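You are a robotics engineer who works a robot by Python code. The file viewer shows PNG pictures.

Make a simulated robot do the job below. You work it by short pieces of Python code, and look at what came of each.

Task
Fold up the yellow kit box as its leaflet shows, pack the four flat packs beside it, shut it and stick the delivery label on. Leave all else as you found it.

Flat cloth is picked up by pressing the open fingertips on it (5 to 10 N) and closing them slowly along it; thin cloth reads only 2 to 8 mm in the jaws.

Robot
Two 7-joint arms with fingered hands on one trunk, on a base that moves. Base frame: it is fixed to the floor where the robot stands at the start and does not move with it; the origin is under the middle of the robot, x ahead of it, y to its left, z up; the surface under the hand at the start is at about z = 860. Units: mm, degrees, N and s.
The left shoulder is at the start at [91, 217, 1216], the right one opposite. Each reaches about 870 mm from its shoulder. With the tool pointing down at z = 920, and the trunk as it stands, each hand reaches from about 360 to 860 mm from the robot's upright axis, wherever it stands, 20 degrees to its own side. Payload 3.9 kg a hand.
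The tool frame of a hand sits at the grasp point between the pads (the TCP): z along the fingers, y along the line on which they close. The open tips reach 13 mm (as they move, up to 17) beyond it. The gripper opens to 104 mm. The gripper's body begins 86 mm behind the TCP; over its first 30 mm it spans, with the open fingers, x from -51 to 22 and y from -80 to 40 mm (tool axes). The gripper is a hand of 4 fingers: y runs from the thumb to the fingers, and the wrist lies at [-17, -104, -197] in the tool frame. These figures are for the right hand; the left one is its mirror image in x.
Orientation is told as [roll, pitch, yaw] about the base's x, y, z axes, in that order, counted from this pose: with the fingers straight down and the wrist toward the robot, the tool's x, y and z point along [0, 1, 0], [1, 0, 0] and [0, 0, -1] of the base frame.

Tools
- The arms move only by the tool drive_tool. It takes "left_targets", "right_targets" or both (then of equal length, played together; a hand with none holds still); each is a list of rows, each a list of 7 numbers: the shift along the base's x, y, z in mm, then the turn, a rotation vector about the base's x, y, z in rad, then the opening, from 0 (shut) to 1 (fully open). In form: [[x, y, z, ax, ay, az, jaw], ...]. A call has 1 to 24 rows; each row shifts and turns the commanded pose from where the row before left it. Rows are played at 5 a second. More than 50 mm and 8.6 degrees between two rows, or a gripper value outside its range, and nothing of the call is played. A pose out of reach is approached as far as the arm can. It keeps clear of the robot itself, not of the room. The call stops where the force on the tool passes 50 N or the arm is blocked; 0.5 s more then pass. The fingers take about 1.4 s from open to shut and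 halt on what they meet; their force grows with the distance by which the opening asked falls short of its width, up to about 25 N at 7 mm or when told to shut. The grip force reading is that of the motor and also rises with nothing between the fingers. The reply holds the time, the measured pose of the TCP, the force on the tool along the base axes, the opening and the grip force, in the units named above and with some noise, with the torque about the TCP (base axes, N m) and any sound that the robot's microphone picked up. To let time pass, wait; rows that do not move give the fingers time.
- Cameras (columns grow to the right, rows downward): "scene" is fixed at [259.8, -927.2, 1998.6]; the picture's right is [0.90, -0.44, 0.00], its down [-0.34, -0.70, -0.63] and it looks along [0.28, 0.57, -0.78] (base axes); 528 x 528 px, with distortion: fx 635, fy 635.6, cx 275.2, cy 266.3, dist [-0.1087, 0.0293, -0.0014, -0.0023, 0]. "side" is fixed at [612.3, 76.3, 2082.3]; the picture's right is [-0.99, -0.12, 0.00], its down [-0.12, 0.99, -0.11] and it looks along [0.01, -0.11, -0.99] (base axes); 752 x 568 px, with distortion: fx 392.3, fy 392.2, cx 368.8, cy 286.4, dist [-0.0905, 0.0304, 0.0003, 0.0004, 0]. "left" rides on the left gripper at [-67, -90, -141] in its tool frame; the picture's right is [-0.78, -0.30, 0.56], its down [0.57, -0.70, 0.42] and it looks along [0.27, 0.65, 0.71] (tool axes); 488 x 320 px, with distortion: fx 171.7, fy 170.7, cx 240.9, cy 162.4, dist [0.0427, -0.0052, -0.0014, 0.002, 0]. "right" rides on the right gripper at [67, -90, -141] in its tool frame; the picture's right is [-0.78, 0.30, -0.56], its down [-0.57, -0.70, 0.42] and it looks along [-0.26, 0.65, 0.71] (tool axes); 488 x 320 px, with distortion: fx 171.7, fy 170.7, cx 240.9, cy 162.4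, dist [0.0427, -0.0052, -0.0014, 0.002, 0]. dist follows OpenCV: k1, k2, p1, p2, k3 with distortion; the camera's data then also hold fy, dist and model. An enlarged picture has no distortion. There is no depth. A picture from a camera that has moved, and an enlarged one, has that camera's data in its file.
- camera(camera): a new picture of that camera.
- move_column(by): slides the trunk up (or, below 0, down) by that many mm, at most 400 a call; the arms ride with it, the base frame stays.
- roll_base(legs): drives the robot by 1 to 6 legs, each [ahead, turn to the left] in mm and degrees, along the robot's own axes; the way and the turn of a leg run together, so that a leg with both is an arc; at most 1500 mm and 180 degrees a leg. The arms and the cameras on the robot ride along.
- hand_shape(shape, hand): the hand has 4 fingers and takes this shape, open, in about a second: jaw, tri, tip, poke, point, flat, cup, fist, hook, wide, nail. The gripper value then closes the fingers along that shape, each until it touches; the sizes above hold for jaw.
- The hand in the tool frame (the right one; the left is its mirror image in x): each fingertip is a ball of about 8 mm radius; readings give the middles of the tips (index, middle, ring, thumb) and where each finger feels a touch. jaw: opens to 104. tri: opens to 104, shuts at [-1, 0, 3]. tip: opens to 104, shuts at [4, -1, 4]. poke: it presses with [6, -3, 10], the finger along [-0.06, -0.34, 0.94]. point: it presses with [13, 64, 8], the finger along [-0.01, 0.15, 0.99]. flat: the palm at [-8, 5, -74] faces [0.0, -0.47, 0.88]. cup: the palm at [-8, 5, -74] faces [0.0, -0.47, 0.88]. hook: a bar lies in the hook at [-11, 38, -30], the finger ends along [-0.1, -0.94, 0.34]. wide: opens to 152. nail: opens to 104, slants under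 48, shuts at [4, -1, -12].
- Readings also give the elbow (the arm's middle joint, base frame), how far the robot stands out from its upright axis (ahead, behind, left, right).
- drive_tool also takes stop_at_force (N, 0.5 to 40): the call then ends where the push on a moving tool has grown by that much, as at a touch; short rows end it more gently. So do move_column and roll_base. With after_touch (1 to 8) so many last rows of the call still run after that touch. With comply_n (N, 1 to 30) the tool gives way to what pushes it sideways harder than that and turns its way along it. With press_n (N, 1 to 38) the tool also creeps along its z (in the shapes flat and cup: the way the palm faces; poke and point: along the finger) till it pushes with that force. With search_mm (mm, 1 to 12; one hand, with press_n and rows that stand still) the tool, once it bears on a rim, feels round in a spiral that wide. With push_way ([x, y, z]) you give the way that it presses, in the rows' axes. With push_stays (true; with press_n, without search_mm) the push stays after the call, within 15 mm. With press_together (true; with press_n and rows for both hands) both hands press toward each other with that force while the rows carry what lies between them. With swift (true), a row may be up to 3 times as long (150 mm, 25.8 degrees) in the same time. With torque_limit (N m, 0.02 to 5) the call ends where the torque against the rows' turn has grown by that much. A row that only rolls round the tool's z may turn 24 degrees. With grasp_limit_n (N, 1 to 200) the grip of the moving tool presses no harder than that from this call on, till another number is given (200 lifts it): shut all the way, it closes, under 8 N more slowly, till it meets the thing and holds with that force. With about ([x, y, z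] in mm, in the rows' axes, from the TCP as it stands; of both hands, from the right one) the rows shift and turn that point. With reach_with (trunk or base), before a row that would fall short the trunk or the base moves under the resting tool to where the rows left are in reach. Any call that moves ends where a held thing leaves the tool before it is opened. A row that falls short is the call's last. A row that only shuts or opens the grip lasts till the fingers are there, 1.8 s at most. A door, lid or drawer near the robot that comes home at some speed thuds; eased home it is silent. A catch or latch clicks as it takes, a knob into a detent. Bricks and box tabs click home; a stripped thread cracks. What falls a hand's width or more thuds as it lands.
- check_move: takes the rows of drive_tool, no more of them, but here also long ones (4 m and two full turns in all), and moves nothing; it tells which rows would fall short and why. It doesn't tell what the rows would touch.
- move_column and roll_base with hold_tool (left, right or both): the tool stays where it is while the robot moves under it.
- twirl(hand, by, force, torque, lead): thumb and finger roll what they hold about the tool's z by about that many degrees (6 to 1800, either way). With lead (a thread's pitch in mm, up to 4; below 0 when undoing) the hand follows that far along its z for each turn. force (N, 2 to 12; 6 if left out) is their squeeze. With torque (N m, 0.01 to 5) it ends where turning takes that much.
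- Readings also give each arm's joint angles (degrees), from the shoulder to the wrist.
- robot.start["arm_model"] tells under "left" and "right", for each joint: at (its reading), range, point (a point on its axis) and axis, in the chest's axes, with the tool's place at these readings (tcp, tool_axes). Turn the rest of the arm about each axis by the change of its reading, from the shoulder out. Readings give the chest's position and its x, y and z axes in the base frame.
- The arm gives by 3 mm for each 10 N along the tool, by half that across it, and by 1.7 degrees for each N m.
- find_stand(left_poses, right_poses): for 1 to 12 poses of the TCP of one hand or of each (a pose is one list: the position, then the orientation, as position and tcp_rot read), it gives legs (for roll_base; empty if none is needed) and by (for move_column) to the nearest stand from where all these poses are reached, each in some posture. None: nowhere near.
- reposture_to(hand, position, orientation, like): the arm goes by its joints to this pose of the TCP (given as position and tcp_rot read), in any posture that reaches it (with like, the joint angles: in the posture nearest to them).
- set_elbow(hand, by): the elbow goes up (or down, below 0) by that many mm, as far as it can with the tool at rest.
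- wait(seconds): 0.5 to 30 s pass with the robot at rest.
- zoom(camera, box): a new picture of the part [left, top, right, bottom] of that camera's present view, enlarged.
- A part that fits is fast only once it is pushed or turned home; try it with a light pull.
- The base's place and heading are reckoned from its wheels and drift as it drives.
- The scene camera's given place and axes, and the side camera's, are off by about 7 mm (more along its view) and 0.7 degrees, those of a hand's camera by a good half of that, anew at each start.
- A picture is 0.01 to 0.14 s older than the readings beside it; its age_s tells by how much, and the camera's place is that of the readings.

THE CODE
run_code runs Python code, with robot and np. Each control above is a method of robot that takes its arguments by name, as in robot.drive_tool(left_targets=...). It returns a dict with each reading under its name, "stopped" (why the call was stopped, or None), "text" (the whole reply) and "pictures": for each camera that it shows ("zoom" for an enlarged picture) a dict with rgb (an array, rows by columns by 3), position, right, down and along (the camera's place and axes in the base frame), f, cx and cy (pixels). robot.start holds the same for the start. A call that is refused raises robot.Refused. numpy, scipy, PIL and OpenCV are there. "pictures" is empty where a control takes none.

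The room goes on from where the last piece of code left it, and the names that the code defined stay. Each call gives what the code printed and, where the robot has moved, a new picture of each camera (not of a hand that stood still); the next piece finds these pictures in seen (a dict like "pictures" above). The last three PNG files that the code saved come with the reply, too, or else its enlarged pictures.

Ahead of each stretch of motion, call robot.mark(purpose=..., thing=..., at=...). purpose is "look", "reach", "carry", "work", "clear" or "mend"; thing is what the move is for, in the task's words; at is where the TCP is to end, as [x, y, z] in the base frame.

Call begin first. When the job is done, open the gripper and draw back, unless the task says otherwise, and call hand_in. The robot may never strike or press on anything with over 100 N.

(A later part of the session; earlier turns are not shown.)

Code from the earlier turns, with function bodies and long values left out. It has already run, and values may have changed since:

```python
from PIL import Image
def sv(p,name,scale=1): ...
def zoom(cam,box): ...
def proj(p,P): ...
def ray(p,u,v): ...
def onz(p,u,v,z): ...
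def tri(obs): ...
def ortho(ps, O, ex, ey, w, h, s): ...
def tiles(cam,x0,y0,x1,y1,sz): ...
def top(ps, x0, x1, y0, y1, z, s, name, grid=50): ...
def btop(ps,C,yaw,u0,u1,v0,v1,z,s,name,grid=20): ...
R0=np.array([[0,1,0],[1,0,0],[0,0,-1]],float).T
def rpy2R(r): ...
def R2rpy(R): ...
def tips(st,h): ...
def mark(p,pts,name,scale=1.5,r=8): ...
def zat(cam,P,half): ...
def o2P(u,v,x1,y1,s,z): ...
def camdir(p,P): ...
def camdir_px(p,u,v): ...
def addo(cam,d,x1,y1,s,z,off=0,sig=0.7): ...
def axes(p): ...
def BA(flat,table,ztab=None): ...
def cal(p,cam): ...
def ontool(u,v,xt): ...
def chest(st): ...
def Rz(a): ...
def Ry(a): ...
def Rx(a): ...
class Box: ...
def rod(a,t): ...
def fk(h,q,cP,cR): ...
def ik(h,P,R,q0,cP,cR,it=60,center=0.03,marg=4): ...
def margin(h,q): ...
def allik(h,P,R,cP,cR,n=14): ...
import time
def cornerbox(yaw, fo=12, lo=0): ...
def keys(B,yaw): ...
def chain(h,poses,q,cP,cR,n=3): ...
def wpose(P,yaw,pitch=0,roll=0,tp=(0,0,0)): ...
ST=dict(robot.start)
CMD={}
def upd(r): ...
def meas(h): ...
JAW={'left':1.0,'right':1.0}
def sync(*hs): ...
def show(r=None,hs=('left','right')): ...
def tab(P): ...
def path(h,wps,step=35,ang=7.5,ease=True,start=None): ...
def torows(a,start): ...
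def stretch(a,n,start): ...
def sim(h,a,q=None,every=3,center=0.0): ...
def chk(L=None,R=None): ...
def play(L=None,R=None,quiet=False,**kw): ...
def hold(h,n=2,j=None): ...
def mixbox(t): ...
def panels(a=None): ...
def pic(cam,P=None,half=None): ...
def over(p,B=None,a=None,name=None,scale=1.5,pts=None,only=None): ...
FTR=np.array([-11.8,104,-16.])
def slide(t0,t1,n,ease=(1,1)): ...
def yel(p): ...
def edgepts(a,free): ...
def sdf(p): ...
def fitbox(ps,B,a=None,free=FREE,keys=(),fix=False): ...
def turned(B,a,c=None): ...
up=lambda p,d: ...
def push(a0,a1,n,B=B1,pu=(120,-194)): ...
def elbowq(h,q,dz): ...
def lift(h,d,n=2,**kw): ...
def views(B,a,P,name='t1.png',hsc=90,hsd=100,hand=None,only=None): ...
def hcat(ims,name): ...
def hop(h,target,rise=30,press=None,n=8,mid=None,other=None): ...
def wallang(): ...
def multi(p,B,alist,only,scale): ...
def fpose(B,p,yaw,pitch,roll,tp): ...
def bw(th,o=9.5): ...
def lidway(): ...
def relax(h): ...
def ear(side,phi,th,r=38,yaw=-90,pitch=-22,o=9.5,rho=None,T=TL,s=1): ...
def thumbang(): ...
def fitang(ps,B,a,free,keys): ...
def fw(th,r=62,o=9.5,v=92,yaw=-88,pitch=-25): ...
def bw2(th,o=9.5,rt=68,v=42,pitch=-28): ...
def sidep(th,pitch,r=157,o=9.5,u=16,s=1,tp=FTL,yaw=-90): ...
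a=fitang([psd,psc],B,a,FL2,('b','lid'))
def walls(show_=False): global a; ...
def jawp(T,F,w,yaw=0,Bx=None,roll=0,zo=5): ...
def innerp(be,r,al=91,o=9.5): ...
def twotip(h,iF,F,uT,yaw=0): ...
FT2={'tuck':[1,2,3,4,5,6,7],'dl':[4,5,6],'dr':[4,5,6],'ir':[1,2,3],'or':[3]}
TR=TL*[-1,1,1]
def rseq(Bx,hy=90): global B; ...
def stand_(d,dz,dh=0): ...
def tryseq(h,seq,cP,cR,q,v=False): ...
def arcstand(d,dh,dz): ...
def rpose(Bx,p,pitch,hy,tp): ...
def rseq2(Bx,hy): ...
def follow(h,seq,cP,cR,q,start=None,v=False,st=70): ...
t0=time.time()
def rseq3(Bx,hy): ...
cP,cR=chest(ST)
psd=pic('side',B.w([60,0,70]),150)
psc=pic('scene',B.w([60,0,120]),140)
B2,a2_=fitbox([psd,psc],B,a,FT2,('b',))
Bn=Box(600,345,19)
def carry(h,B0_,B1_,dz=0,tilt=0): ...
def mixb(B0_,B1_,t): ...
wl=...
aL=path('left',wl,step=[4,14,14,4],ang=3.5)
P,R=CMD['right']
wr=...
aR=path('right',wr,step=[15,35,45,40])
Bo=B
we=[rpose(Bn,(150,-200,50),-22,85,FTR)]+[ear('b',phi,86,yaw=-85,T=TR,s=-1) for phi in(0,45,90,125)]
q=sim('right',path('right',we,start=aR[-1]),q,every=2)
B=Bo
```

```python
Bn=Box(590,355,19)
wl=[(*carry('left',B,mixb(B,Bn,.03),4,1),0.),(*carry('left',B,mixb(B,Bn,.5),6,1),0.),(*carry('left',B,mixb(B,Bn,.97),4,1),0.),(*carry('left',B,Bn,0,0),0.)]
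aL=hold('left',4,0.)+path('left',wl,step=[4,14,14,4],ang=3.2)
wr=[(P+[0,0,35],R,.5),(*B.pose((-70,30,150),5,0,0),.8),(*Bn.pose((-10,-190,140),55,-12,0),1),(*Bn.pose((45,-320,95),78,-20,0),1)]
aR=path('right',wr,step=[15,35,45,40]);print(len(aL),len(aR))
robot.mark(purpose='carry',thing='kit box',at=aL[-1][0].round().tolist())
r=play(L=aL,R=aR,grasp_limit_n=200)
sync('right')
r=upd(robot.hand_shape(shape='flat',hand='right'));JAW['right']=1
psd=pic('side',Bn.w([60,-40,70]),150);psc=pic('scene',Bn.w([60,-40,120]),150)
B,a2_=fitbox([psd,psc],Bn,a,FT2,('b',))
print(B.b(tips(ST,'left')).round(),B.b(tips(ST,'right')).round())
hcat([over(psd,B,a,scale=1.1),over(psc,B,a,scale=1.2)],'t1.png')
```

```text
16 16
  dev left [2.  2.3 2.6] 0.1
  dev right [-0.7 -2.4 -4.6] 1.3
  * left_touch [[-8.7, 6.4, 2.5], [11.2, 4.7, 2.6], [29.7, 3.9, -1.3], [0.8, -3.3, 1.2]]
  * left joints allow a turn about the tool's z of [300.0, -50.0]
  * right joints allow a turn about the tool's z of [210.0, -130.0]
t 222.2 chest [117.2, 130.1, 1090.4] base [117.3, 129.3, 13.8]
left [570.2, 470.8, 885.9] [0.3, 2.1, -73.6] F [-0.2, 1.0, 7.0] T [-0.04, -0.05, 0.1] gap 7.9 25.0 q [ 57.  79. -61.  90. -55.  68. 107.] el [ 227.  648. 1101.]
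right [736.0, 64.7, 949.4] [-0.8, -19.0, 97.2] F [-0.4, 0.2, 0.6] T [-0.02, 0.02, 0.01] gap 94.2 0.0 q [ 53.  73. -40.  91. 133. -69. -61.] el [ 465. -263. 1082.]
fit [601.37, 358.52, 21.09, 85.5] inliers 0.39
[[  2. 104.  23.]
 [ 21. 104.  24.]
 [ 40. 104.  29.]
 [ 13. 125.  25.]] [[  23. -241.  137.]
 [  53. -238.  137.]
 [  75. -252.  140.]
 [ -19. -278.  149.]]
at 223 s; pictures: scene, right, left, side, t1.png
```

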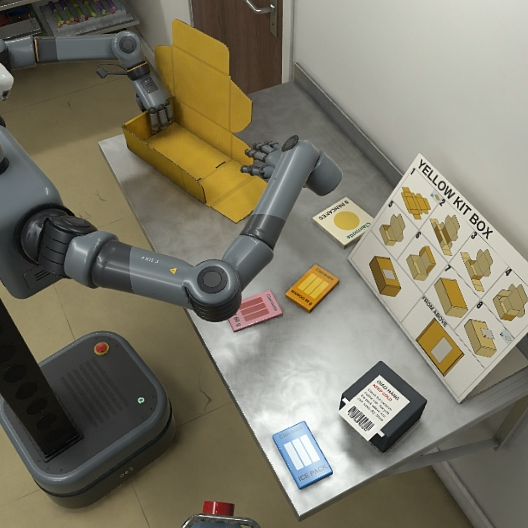

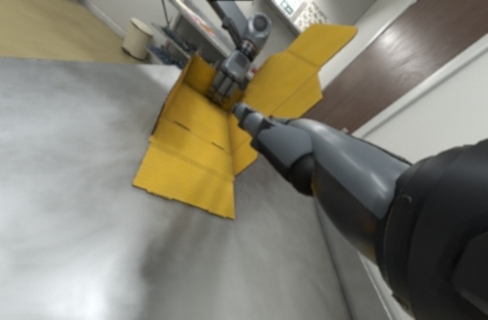

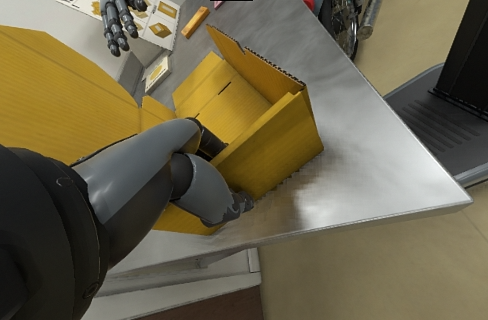

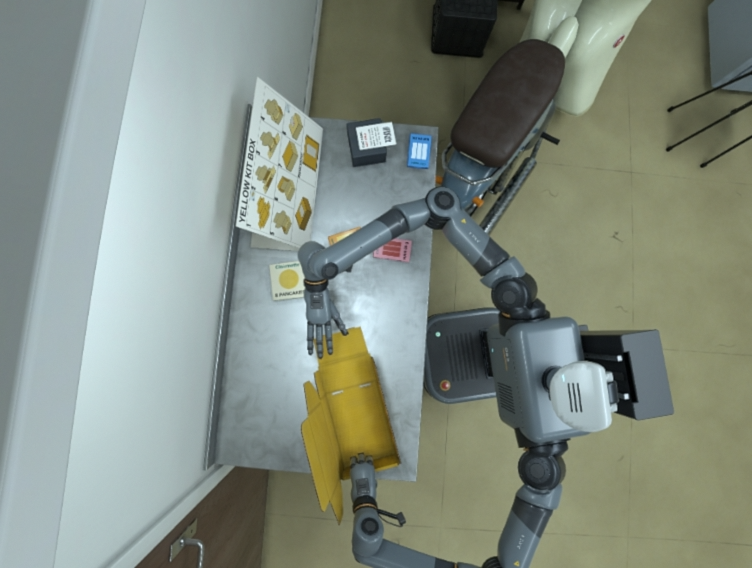

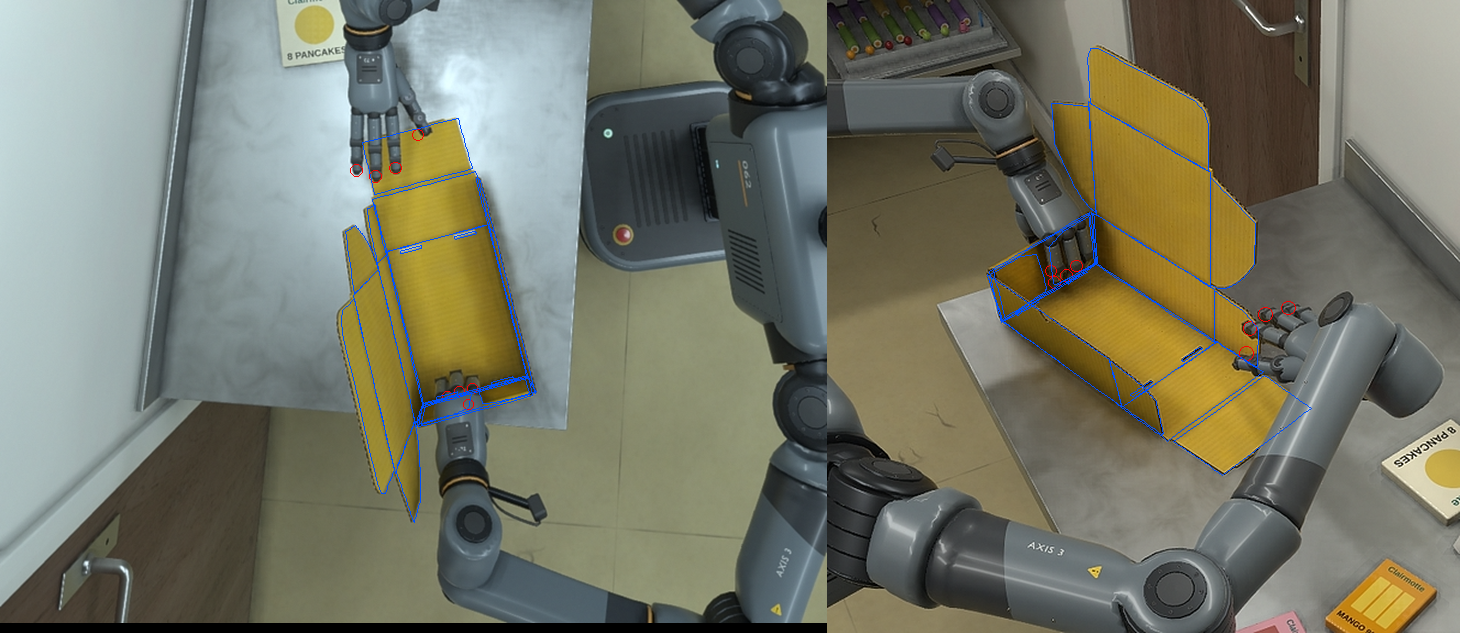

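```python
print(ST['right_fingertips']);TRm=np.array(ST['right_fingertips'])
wb=[rpose(B,(125,-232,75),-21,86,FTR),rpose(B,(140,-205,44),-22,88,FTR)]+[ear('b',phi,86,yaw=-88,T=TRm,s=-1) for phi in(0,25,50,75,100,122)]
def showtips(ws,T):
    for w in ws: print(B.b(w[0]+T@w[1].T).round().astype(int).tolist())
showtips(wb,TRm);print()
wf=[ear('f',phi,85,yaw=-88,T=TRm,s=-1) for phi in(0,25,50,75,100,122)]
showtips(wf,TRm)
q=sim('right',path('right',wb,step=30),every=2)
q=sim('right',path('right',wf,step=30,start=(*wf[0],1)),q,every=2)
```

```text
[[16.2, 90.6, -18.6], [-11.6, 100.9, -14.4], [-37.4, 94.1, -20.0], [47.8, 51.4, -45.1]]
[[96, -243, 72], [125, -234, 72], [150, -244, 75], [61, -287, 83]]
[[112, -217, 41], [140, -207, 41], [165, -217, 44], [78, -263, 51]]
[[94, -173, 37], [122, -163, 37], [148, -172, 39], [61, -218, 47]]
[[66, -177, 39], [94, -166, 39], [120, -176, 41], [33, -222, 49]]
[[39, -165, 41], [68, -155, 41], [93, -164, 43], [6, -210, 51]]
[[15, -146, 42], [43, -136, 42], [68, -145, 45], [-19, -191, 52]]
[[-5, -124, 44], [23, -114, 44], [48, -123, 46], [-39, -169, 54]]
[[-13, -99, 44], [15, -89, 44], [40, -98, 47], [-46, -144, 54]]

[[-148, -173, 36], [-120, -163, 36], [-95, -172, 39], [-182, -218, 46]]
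[[-122, -176, 39], [-93, -166, 39], [-68, -175, 41], [-155, -221, 49]]
[[-96, -165, 41], [-68, -154, 41], [-42, -164, 44], [-129, -210, 51]]
[[-72, -146, 43], [-43, -136, 43], [-18, -145, 46], [-105, -191, 53]]
[[-52, -124, 45], [-24, -114, 45], [2, -123, 47], [-85, -169, 55]]
[[-43, -100, 46], [-15, -90, 45], [10, -99, 48], [-77, -145, 55]]
  r 0 [754.  66. 941.] [ 55.  69. -41.  84. 132. -73. -64.] e 0 el [ 477. -248. 1076.] wr [ 792.  -94. 1092.]
  r 2 [802.  81. 906.] [ 63.  53. -43.  59. 128. -84. -76.] e 0 el [ 519. -177. 1060.] wr [ 856.  -77. 1054.]
  r 4 [822. 109. 865.] [ 72.  36. -43.  28. 122. -93. -90.] e 0 el [ 543.  -83. 1064.] wr [ 889.  -47. 1009.]
  r 5 [824. 131. 849.] [ 64.  27. -11.  35.  92. -98. -85.] e 13 el [ 535.  -68. 1021.] wr [884. -26. 995.]
  r 6 [806. 157. 845.] [ 62.  25. -12.  40.  91. -96. -82.] e 0 el [ 530.  -62. 1008.] wr [877.   1. 988.]
  r 8 [753. 150. 847.] [ 45.  29.  -9.  70.  93. -95. -69.] e 0 el [ 493. -113.  941.] wr [825.  -5. 991.]
  r 10 [698. 164. 851.] [ 35.  29.  -9.  89.  93. -92. -60.] e 0 el [ 459. -135.  905.] wr [769.   9. 994.]
  r 12 [665. 194. 852.] [ 32.  28. -12.  97.  91. -89. -54.] e 0 el [ 446. -132.  891.] wr [737.  38. 995.]
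  r 0 [578.  79. 845.] [  9.  37.   2. 120. 100. -94. -55.] e 0 el [ 350. -220.  867.] wr [650. -77. 988.]
  r 2 [620. 115. 850.] [ 19.  35.  -4. 110.  97. -93. -54.] e 0 el [ 395. -191.  876.] wr [692. -40. 993.]
  r 4 [638. 167. 853.] [ 26.  31.  -9. 105.  93. -90. -53.] e 0 el [ 423. -160.  881.] wr [710.  11. 996.]
  r 5 [637. 182. 853.] [ 27.  30. -11. 105.  92. -89. -52.] e 0 el [ 427. -152.  881.] wr [709.  27. 996.]
at 223 s; pictures: none, as the robot has not moved
```

```python
wb=[rpose(B,(112,-232,80),-21,76,FTR),rpose(B,(134,-208,46),-22,75,FTR)]+[ear('b',phi,86,yaw=-y_,T=TRm,s=-1,rho=rh) for phi,y_,rh in((0,75,60),(25,76,50),(50,78,42),(75,80,46),(100,82,62),(122,82,74))]
showtips(wb,TRm);print()
wm=[rpose(B,(8,-135,46),-22,82,FTR),rpose(B,(-15,-205,48),-22,86,FTR),rpose(B,(-100,-215,46),-22,88,FTR),rpose(B,(-130,-195,40),-22,88,FTR)]
wf=[ear('f',phi,85,yaw=-88,T=TRm,s=-1) for phi in(0,25,50,75,100,122)]
a1=path('right',wb,step=[35,25,18,18,18,18,18,18]);a2=path('right',wm+wf,step=[20,35,35,30,20,20,20,20,20,20],start=a1[-1])
print(len(a1),len(a2));q=sim('right',a1,every=2);q=sim('right',a2,q,every=3)
```

```text
[[82, -238, 77], [111, -234, 77], [134, -249, 81], [40, -275, 86]]
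[[104, -214, 43], [133, -210, 43], [156, -225, 47], [61, -250, 51]]
[[94, -179, 37], [124, -175, 37], [146, -190, 39], [51, -215, 47]]
[[65, -179, 39], [95, -175, 39], [118, -189, 41], [23, -216, 49]]
[[39, -166, 41], [68, -161, 41], [92, -174, 43], [-2, -205, 50]]
[[14, -144, 42], [43, -138, 42], [67, -150, 45], [-25, -184, 52]]
[[-7, -121, 44], [22, -114, 44], [46, -126, 46], [-45, -162, 54]]
[[-13, -93, 44], [16, -86, 44], [40, -98, 47], [-51, -135, 54]]

16 19
  r 0 [752.  69. 934.] [ 54.  70. -41.  86. 132. -70. -63.] e 0 el [ 473. -252. 1074.] wr [ 786.  -92. 1085.]
  r 2 [790.  90. 887.] [ 56.  59. -43.  72. 129. -71. -71.] e 0 el [ 499. -211. 1048.] wr [ 824.  -75. 1033.]
  r 4 [801. 121. 851.] [ 57.  52. -45.  67. 126. -68. -73.] e 0 el [ 509. -184. 1030.] wr [832. -48. 994.]
  r 6 [781. 150. 845.] [ 56.  52. -46.  73. 125. -64. -68.] e 0 el [ 508. -185. 1026.] wr [815. -18. 988.]
  r 8 [749. 141. 847.] [ 52.  58. -46.  83. 127. -62. -67.] e 0 el [ 492. -214. 1028.] wr [788. -26. 990.]
  r 10 [716. 147. 849.] [ 50.  61. -46.  91. 127. -59. -65.] e 0 el [ 482. -229. 1030.] wr [761. -18. 992.]
  r 12 [684. 163. 851.] [ 49.  63. -47.  98. 127. -57. -63.] e 0 el [ 478. -236. 1032.] wr [736.   0. 994.]
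  r 14 [660. 186. 852.] [ 49.  63. -48. 103. 125. -54. -59.] e 0 el [ 479. -234. 1032.] wr [715.  24. 995.]
  r 15 [656. 195. 852.] [ 50.  62. -49. 103. 124. -52. -58.] e 0 el [ 481. -231. 1031.] wr [711.  33. 995.]
  r 0 [658. 188. 852.] [ 49.  63. -49. 103. 124. -53. -59.] e 0 el [ 479. -235. 1032.] wr [712.  26. 995.]
  r 3 [672. 119. 852.] [ 44.  68. -43. 100. 132. -61. -69.] e 0 el [ 458. -262. 1039.] wr [729. -42. 995.]
  r 6 [636.  40. 852.] [ 35.  80. -37. 104. 141. -67. -79.] e 0 el [ 416. -303. 1064.] wr [ 705. -117.  995.]
  r 9 [567.  55. 844.] [ 28.  88. -36. 119. 144. -58. -79.] e 0 el [ 386. -322. 1089.] wr [ 638. -100.  988.]
  r 12 [599.  88. 847.] [ 35.  79. -39. 113. 137. -59. -73.] e 0 el [ 417. -301. 1060.] wr [670. -67. 990.]
  r 15 [631. 135. 851.] [ 43.  69. -43. 106. 131. -60. -67.] e 0 el [ 454. -265. 1038.] wr [702. -20. 994.]
  r 18 [637. 182. 853.] [ 48.  62. -47. 104. 127. -58. -63.] e 0 el [ 477. -236. 1029.] wr [709.  27. 996.]
at 223 s; pictures: none, as the robot has not moved
```

```python
r=play(L=hold('left',3,0.),press_n=14,push_way=[0,0,-1],push_stays=True,quiet=True)
robot.mark(purpose='work',thing='right back ear of the kit box',at=a1[-1][0].round().tolist())
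r=play(R=a1+[a1[-1]]*3);show(hs=('left',))
a['ebr']=120
psd=pic('side',B.w([60,-40,70]),150);psc=pic('scene',B.w([60,-40,120]),150)
B2,a2_=fitbox([psd,psc],B,a,FT2,('b',))
print(B2.b(tips(ST,'right')).round())
views(B2,a,B.w([20,-70,50]),'t1.png',hand='right',hsc=70,hsd=80)
```

```text
dev left [2.7 0.6 1.9] 0.2
  dev right [ 1.8 -0.9 -2.4] 0.0
  * left_mean force [-0.97, 1.04, 13.12]
  * left_still pressing with 14
  * left_touch [[-8.3, 5.9, 2.6], [11.9, 5.8, 4.2], [30.3, 4.7, 0.7], [1.2, -3.5, 1.1]]
  * right_mean force [-0.24, -0.95, -0.26]
  * right_touch [None, None, [-43.9, 107.9, -28.6], None]
  * right joints allow a turn about the tool's z of [30.0, -140.0]
t 229.1 chest [115.3, 129.0, 1089.0] base [117.3, 129.3, 13.8]
right [657.4, 194.4, 849.7] [0.0, -22.0, 103.1] F [-0.7, -0.8, 0.1] T [0.1, -0.04, -0.01] gap 96.1 0.0 q [ 51.  62. -50. 103. 124. -52. -58.] el [ 482. -229. 1033.]
t 229.1 chest [115.3, 129.0, 1089.0] base [117.3, 129.3, 13.8]
left [570.4, 469.5, 886.4] [0.7, 2.0, -73.6] F [0.0, 1.8, 13.2] T [-0.06, -0.06, 0.02] gap 7.7 25.2 q [ 57.  80. -61.  91. -56.  68. 107.] el [ 227.  645. 1102.]
fit [597.13, 356.12, 18.7, 85.48] inliers 0.37
[[  -5.  -93.   48.]
 [  25.  -83.   49.]
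 [  52.  -96.   57.]
 [ -33. -134.   56.]]
at 229 s; pictures: scene, right, side, t1.png
```

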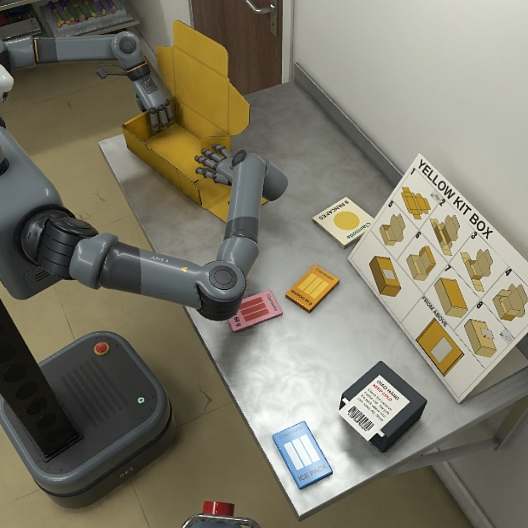

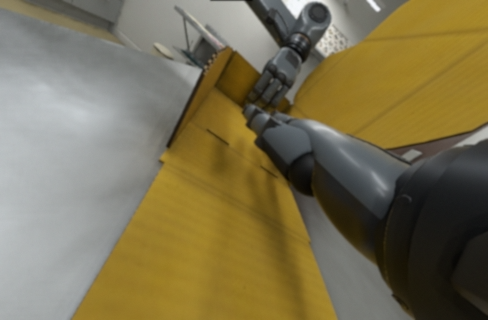

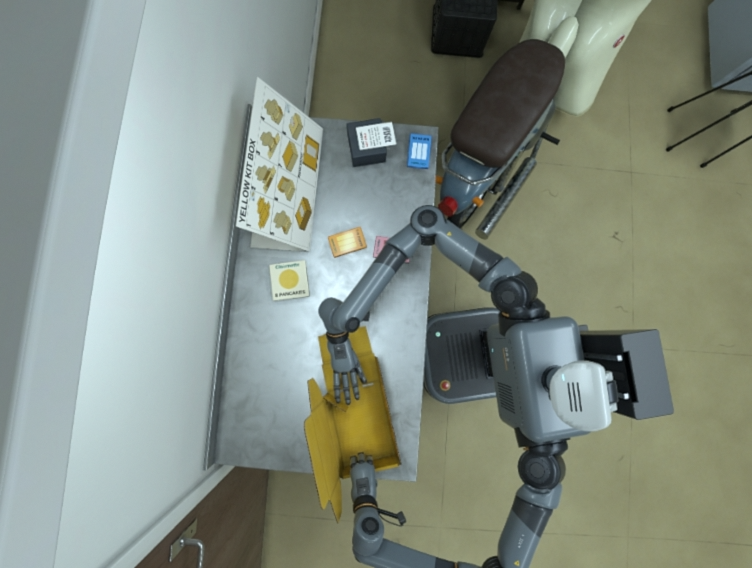

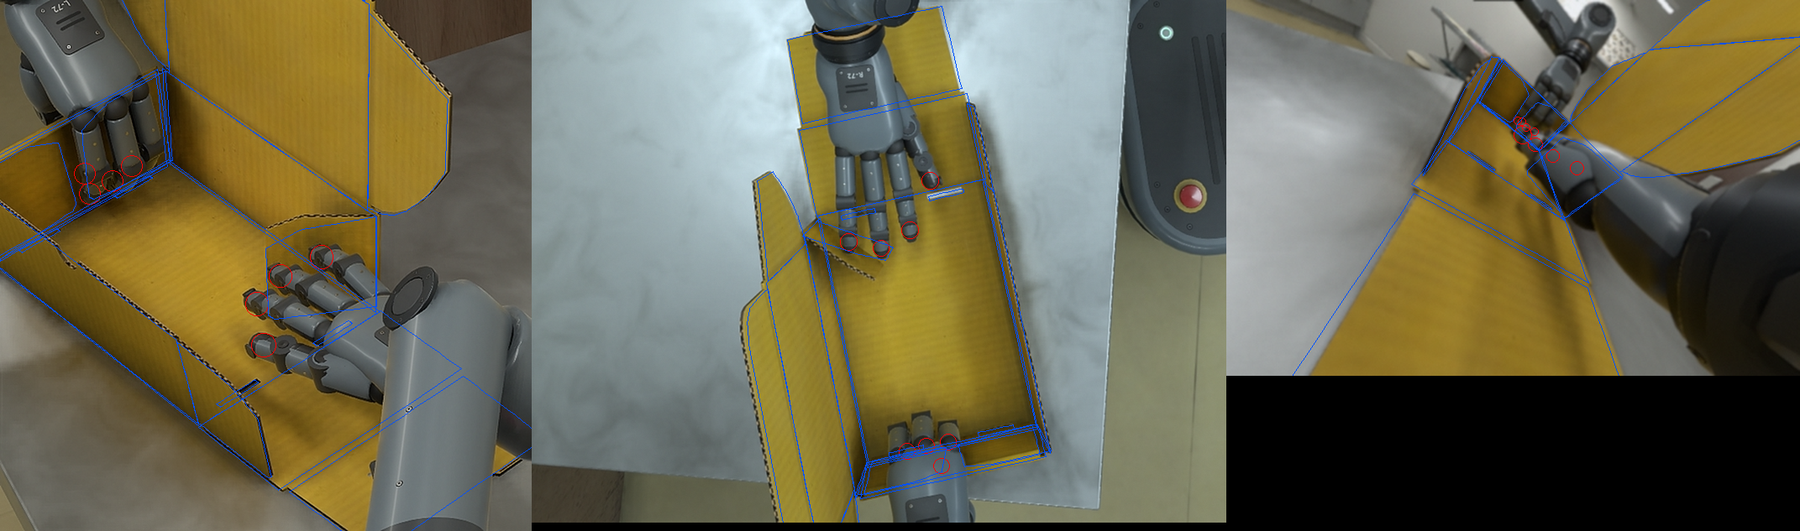

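```python
Bold=B;B=B2;sync('right')
wm=[rpose(B,(14,-135,48),-22,83,FTR),rpose(B,(-15,-205,48),-22,86,FTR),rpose(B,(-100,-217,46),-22,88,FTR),rpose(B,(-130,-195,40),-22,88,FTR)]
wf=[ear('f',0,85,yaw=-88,T=TRm,s=-1,rho=58)]
B=mixb(B2,Bold,.8)
wf+=[ear('f',phi,85,yaw=-88,T=TRm,s=-1,rho=rh) for phi,rh in((25,50),(50,42),(75,46),(100,62),(122,74))]
a2=path('right',wm+wf,step=[16,35,35,30,20,18,18,18,18,18]);print(len(a2))
robot.mark(purpose='work',thing='right front ear of the kit box',at=a2[-1][0].round().tolist())
r=play(R=a2+[a2[-1]]*3);show(hs=('left',))
a['ebr']=80;a['efr']=122
psd=pic('side',B.w([60,-40,70]),150);psc=pic('scene',B.w([60,-40,120]),150)
B2,a2_=fitbox([psd,psc],B,a,FT2,('b',))
print(B2.b(tips(ST,'right')).round())
views(B2,a,B.w([0,-70,50]),'t1.png',hsc=70,hsd=80)
```

```text
21
  * left_mean force [-0.52, -0.29, 13.04]
  * left_still pressing with 14
  * left_touch [[-7.4, 8.5, 3.9], [10.7, 5.8, 3.3], [29.6, 3.6, -1.6], [0.6, -2.6, 0.5]]
  * right_mean force [0.52, -0.21, -0.24]
  * right_touch [[22.6, 104.4, -22.7], None, None, None]
  * right joints allow a turn about the tool's z of [40.0, -140.0]
t 234.2 chest [117.1, 128.2, 1091.7] base [117.3, 129.4, 13.8]
right [635.2, 182.7, 853.7] [0.0, -21.9, 108.6] F [1.3, 1.0, -0.1] T [0.0, 0.04, -0.08] gap 96.1 0.1 q [ 48.  62. -47. 104. 126. -58. -62.] el [ 479. -236. 1029.]
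t 234.2 chest [117.1, 128.2, 1091.7] base [117.3, 129.4, 13.8]
left [570.5, 469.1, 886.5] [0.6, 2.0, -73.5] F [-0.7, -0.3, 13.8] T [-0.12, -0.03, 0.09] gap 7.9 25.0 q [ 57.  79. -61.  90. -56.  68. 107.] el [ 224.  644. 1099.]
fit [603.49, 356.44, 21.22, 85.62] inliers 0.36
[[ -46.  -94.   52.]
 [ -18.  -83.   52.]
 [   8.  -96.   47.]
 [ -73. -137.   60.]]
at 234 s; pictures: scene, right, side, t1.png
```

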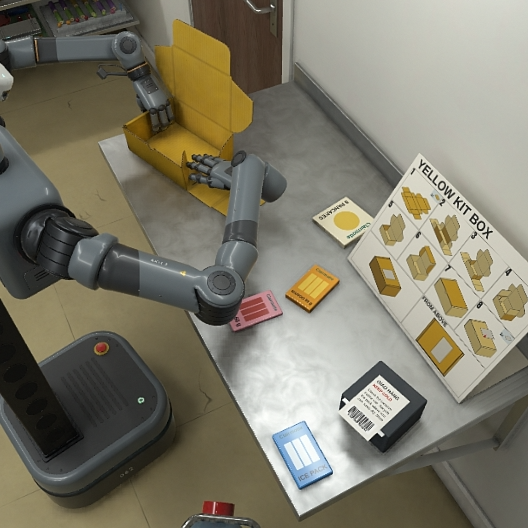

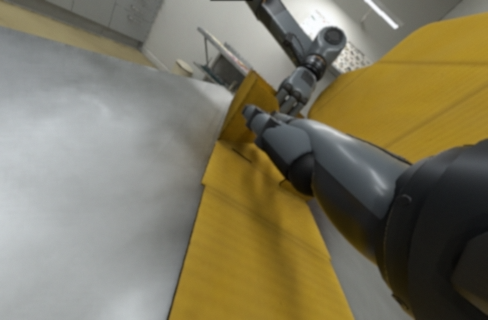

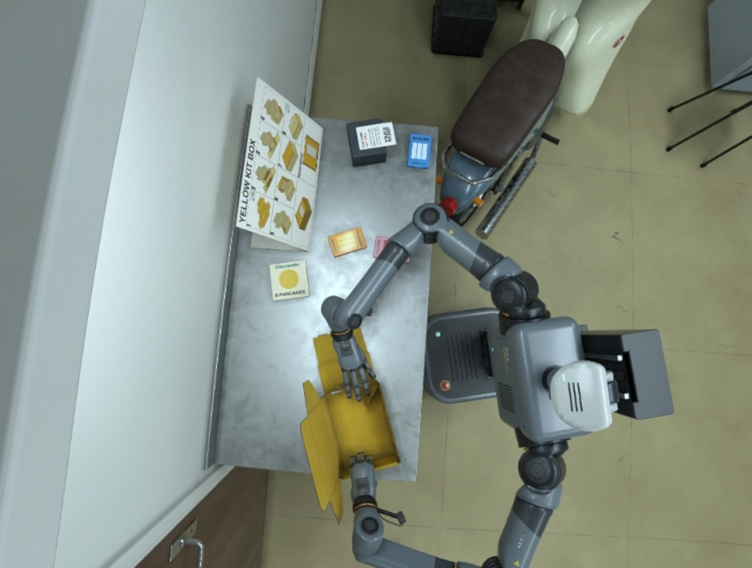

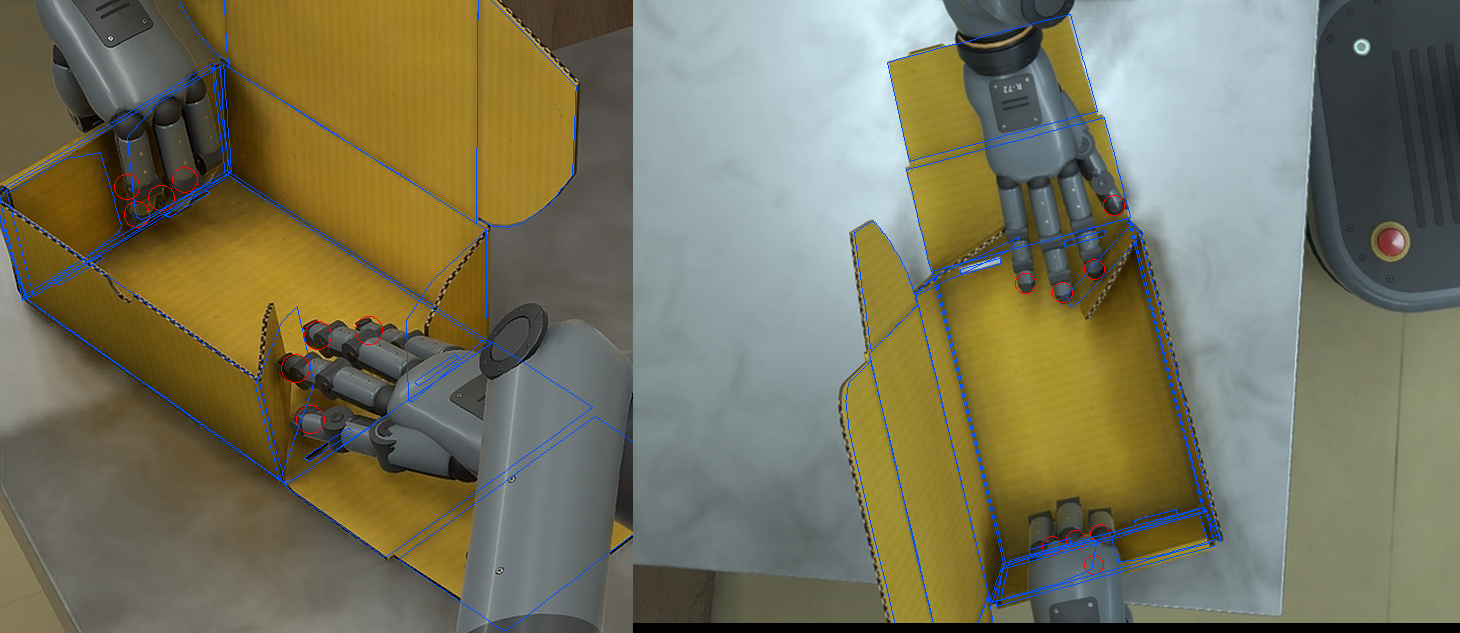

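```python
B=B2;sync('right');relax('left');CMD['left']=(CMD['left'][0],meas('left')[1]);L0=CMD['left']
aR=path('right',[rpose(B,(-10,-150,52),-22,88,FTR),rpose(B,(4,-290,48),-21,86,FTR),rpose(B,(8,-315,34),-20,85,FTR)],step=[18,40,20])
robot.mark(purpose='reach',thing='right side wall of the kit box',at=rpose(B,(10,-272,14),-20,85,FTR)[0].round().tolist())
aR2=path('right',[rpose(B,(10,-312,16),-20,85,FTR)],start=aR[-1],step=5,ease=False)
aL2=path('left',[(*carry('left',B,B,4,7.5),0.)],ang=2,ease=False)
print(len(aR),len(aR2),len(aL2));sim('right',aR+aR2,every=4)
r=play(R=aR+aR2+[aR2[-1]],L=hold('left',len(aR),0.)+aL2+[aL2[-1]])
print(B.b(tips(ST,'right')).round())
a['ebr']=67;a['efr']=70
class TBox(Box):
    def __init__(s,Bx,tilt):
        s.yaw=Bx.yaw;c=np.array([0,119.,0]);s.R=Bx.R@Rx(-tilt);s.c=Bx.w(c)-s.R@c
views(TBox(B,6.5),a,B.w([0,-170,50]),'t1.png',hand='right',hsc=80,hsd=80)
```

```text
10 4 4
  r 0 [638. 179. 855.] [ 48.  63. -47. 104. 126. -58. -62.] e 0 el [ 476. -239. 1029.] wr [708.  23. 998.]
  r 4 [676. 106. 857.] [ 45.  66. -42.  95. 132. -68. -72.] e 0 el [ 464. -256. 1037.] wr [ 746.  -49. 1001.]
  r 8 [737. -19. 848.] [ 45.  68. -39.  74. 135. -84. -85.] e 0 el [ 461. -261. 1043.] wr [ 799. -174.  996.]
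  r 12 [741. -23. 829.] [ 45.  66. -40.  72. 133. -84. -87.] e 0 el [ 464. -256. 1036.] wr [ 801. -178.  978.]
  r 13 [741. -22. 824.] [ 45.  66. -40.  71. 133. -83. -87.] e 0 el [ 464. -255. 1034.] wr [ 802. -177.  973.]
  * left_touch [[-8.5, 9.0, 2.7], [11.1, 7.1, 2.9], [30.0, 5.9, -0.9], [0.6, -1.5, 0.5]]
  * left joints allow a turn about the tool's z of [290.0, -50.0]
  * right joints allow a turn about the tool's z of [70.0, -100.0]
t 238.0 chest [118.5, 128.1, 1089.4] base [117.3, 129.3, 13.8]
left [569.9, 471.2, 884.4] [0.9, -5.4, -73.6] F [1.2, -1.8, 5.7] T [-0.01, 0.0, 0.07] gap 8.6 25.3 q [ 51.  81. -58.  90. -48.  66. 100.] el [ 209.  650. 1090.]
right [741.6, -21.5, 824.0] [-0.5, -19.9, 106.5] F [-0.3, 0.1, -0.5] T [0.02, 0.0, 0.01] gap 96.1 0.1 q [ 45.  66. -40.  71. 133. -84. -87.] el [ 465. -253. 1032.]
[[ -18. -320.   20.]
 [  10. -310.   20.]
 [  37. -325.   16.]
 [ -47. -362.   28.]]
at 238 s; pictures: scene, right, left, side, t1.png
```

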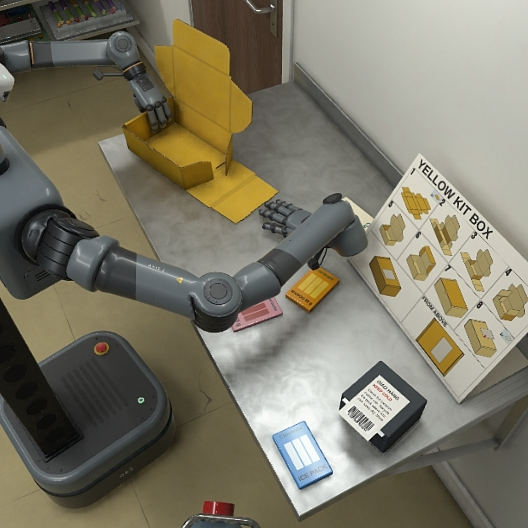

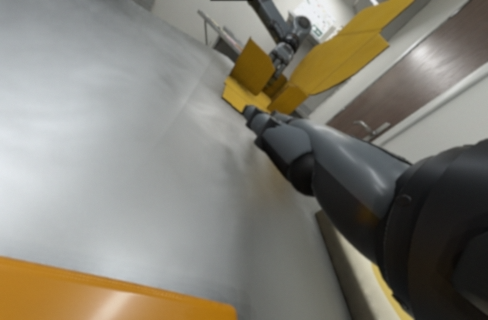

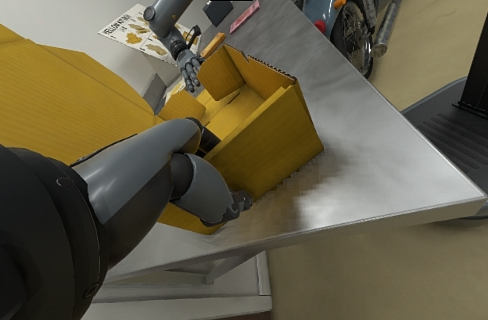

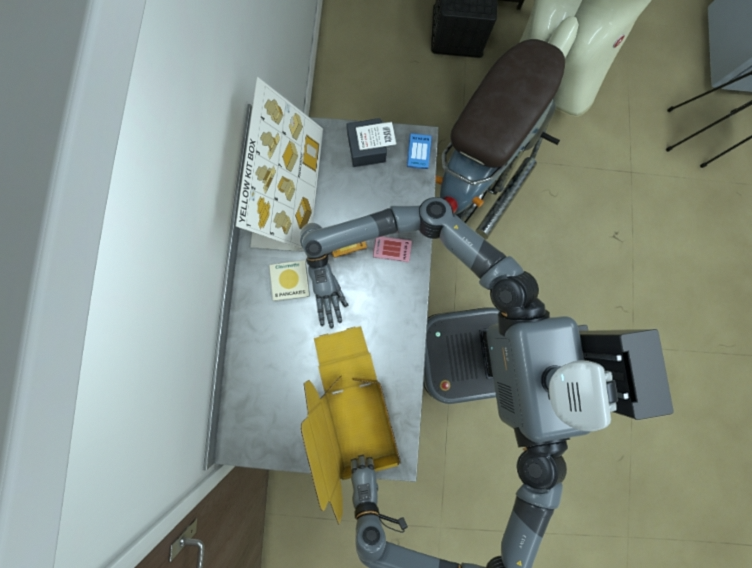

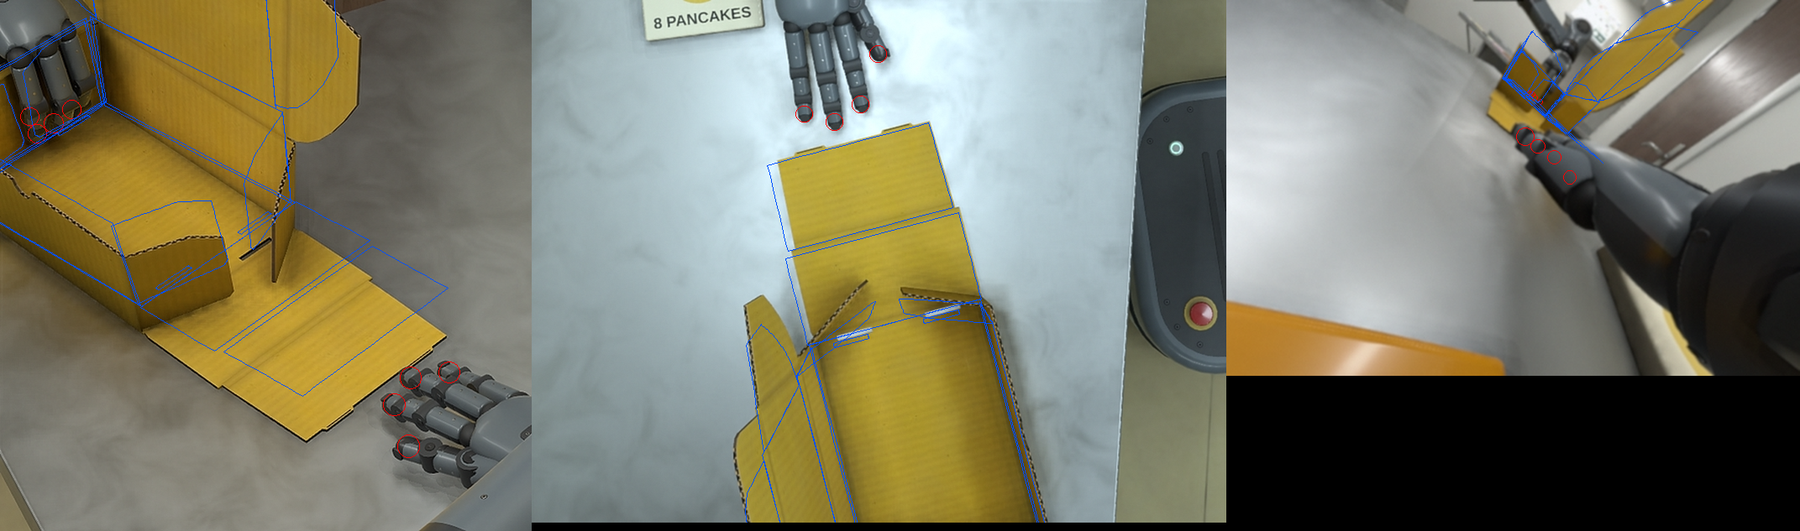

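```python
aR=path('right',[rpose(B,(6,-285,42),-21,87,FTR),rpose(B,(1,-165,43),-22,90,FTR),rpose(B,(0,-95,43),-22,90,FTR),rpose(B,(0,-56,43),-22,90,FTR)],step=[22,40,22,12])
robot.mark(purpose='mend',thing='right ears of the kit box',at=aR[-1][0].round().tolist())
r=play(R=aR+[aR[-1]]*2)
print(B.b(tips(ST,'right')).round())
z1=pic('side',B.w([0,-100,50]),45)
r=upd(robot.wait(seconds=28));show(r,('right',))
z2=pic('side',B.w([0,-100,50]),45)
hcat([Image.fromarray(z['rgb']) for z in(z1,z2)],'t1.png')
```

```text
* left_mean force [-0.1, -1.03, 6.77]
  * left_touch [[-8.6, 8.9, 2.0], [11.2, 6.7, 3.2], [30.3, 5.9, -0.8], [0.7, -0.8, 2.1]]
  * right_mean force [0.27, -0.92, 0.29]
  * right_touch [[22.6, 102.6, -22.9], None, [-43.4, 106.5, -24.8], None]
  * right joints allow a turn about the tool's z of [40.0, -140.0]
t 241.5 chest [117.7, 129.8, 1090.4] base [117.3, 129.3, 13.8]
right [645.5, 214.1, 849.6] [0.2, -22.3, 110.8] F [-0.5, -1.1, -0.3] T [0.04, 0.04, -0.02] gap 96.1 0.1 q [ 52.  56. -50.  98. 125. -59. -63.] el [ 494. -206. 1023.]
[[ -28.  -69.   50.]
 [  -1.  -57.   49.]
 [  27.  -68.   52.]
 [ -54. -113.   56.]]
  * left_mean force [0.23, -1.17, 6.38]
  * left_touch [[-7.8, 8.3, 3.5], [11.1, 7.0, 3.1], [30.2, 6.0, -0.9], [0.8, -1.8, 1.7]]
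  * right_mean force [0.24, -0.62, 0.08]
  * right_touch [[22.4, 103.9, -23.5], None, [-43.9, 107.0, -24.9], None]
t 269.5 chest [117.8, 129.8, 1090.4] base [117.3, 129.3, 13.8]
right [645.6, 213.9, 849.4] [0.2, -22.2, 110.8] F [0.4, -1.1, -0.5] T [0.01, -0.01, -0.03] gap 0.1 0.0 q [ 52.  56. -50.  98. 125. -59. -63.] el [ 494. -206. 1023.]
at 269 s; pictures: scene, right, side, t1.png
```

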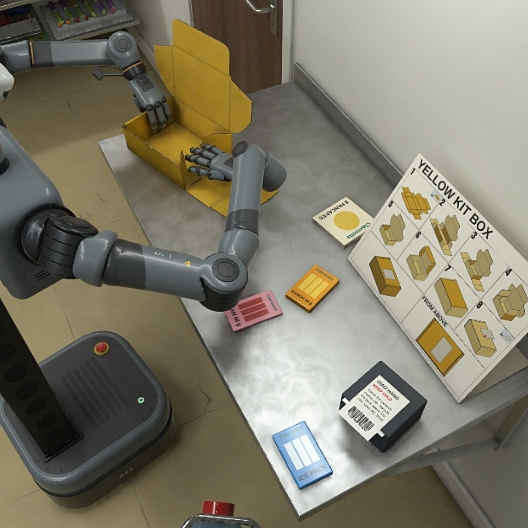

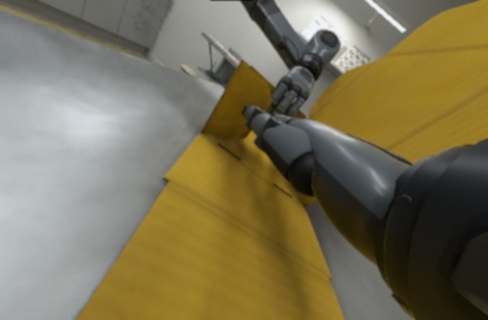

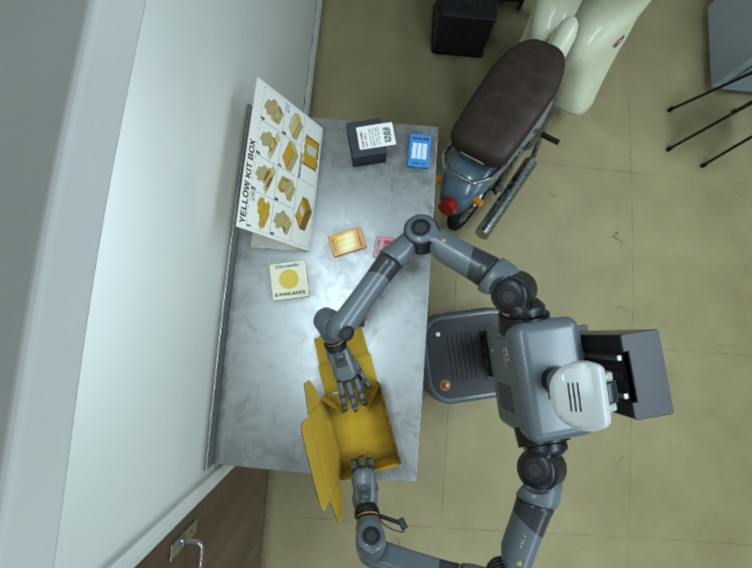

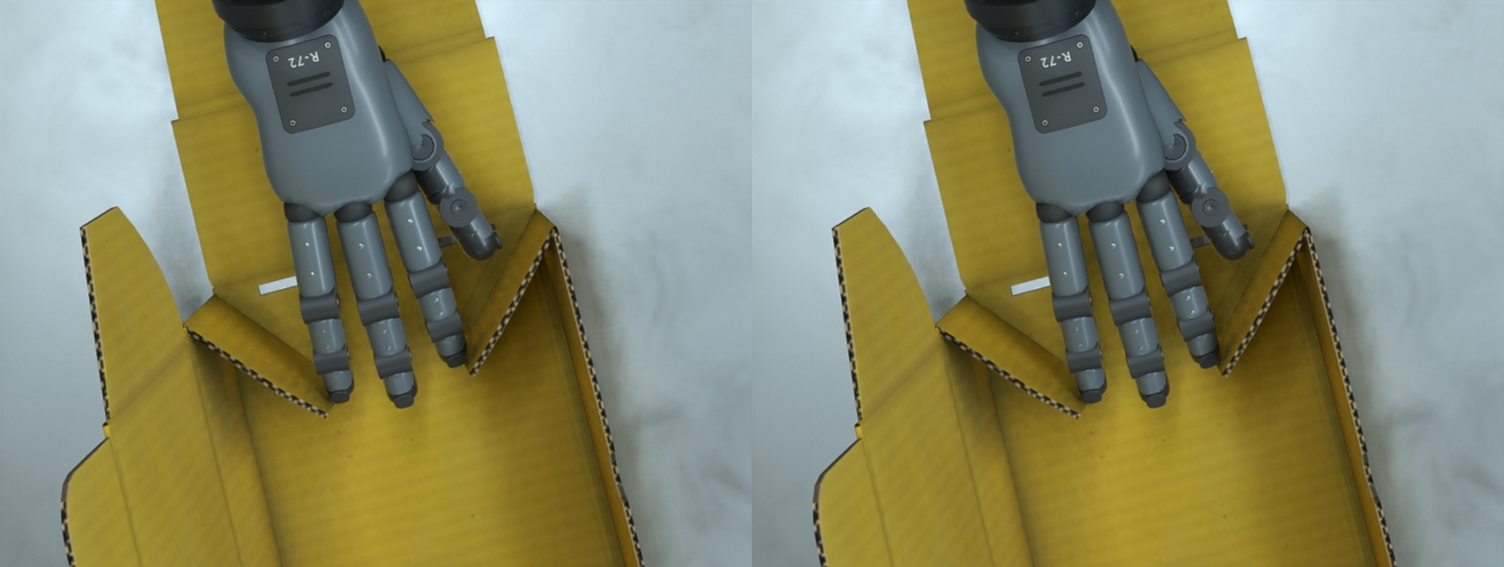

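```python
aR=path('right',[rpose(B,(0,-90,43),-22,90,FTR),rpose(B,(0,-150,43),-22,90,FTR),rpose(B,(5,-285,42),-21,87,FTR),rpose(B,(9,-312,24),-20,85,FTR),rpose(B,(10,-312,14),-20,85,FTR)],step=[12,14,40,20,8])
robot.mark(purpose='reach',thing='right side wall of the kit box',at=rpose(B,(10,-272,14),-20,85,FTR)[0].round().tolist())
aL2=path('left',[(*carry('left',B,B,2.5,10),0.)],ang=2.5,ease=False)
r=play(R=aR+[aR[-1]]*3,L=hold('left',len(aR)-2,0.)+aL2+[aL2[-1]])
print(B.b(tips(ST,'right')).round())
a['ebr']=80;a['efr']=80
views(TBox(B,6.5),a,B.w([0,-130,50]),'t1.png',hand='right',hsc=90,hsd=80)
```

```text
dev left [ 0.2 -0.4 -3.1] 0.6
  * left_touch [[-8.0, 8.0, 2.2], [10.9, 6.5, 3.2], [30.2, 5.6, -2.2], [0.7, -1.8, 1.7]]
  * left joints allow a turn about the tool's z of [280.0, -60.0]
  * right joints allow a turn about the tool's z of [70.0, -100.0]
t 273.4 chest [117.7, 129.4, 1088.8] base [117.3, 129.3, 13.8]
left [568.0, 476.1, 885.2] [1.8, -14.9, -73.7] F [0.2, -0.7, 3.2] T [0.13, 0.01, -0.01] gap 9.4 24.7 q [ 44.  82. -55.  89. -38.  65.  90.] el [ 195.  652. 1078.]
right [741.6, -22.2, 822.9] [-0.7, -20.1, 106.5] F [0.1, -0.8, -0.2] T [0.01, 0.05, -0.03] gap 95.9 0.0 q [ 45.  66. -40.  71. 134. -84. -87.] el [ 465. -255. 1036.]
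[[ -18. -321.   18.]
 [  10. -311.   19.]
 [  38. -324.   20.]
 [ -47. -363.   27.]]
at 273 s; pictures: scene, right, left, side, t1.png
```

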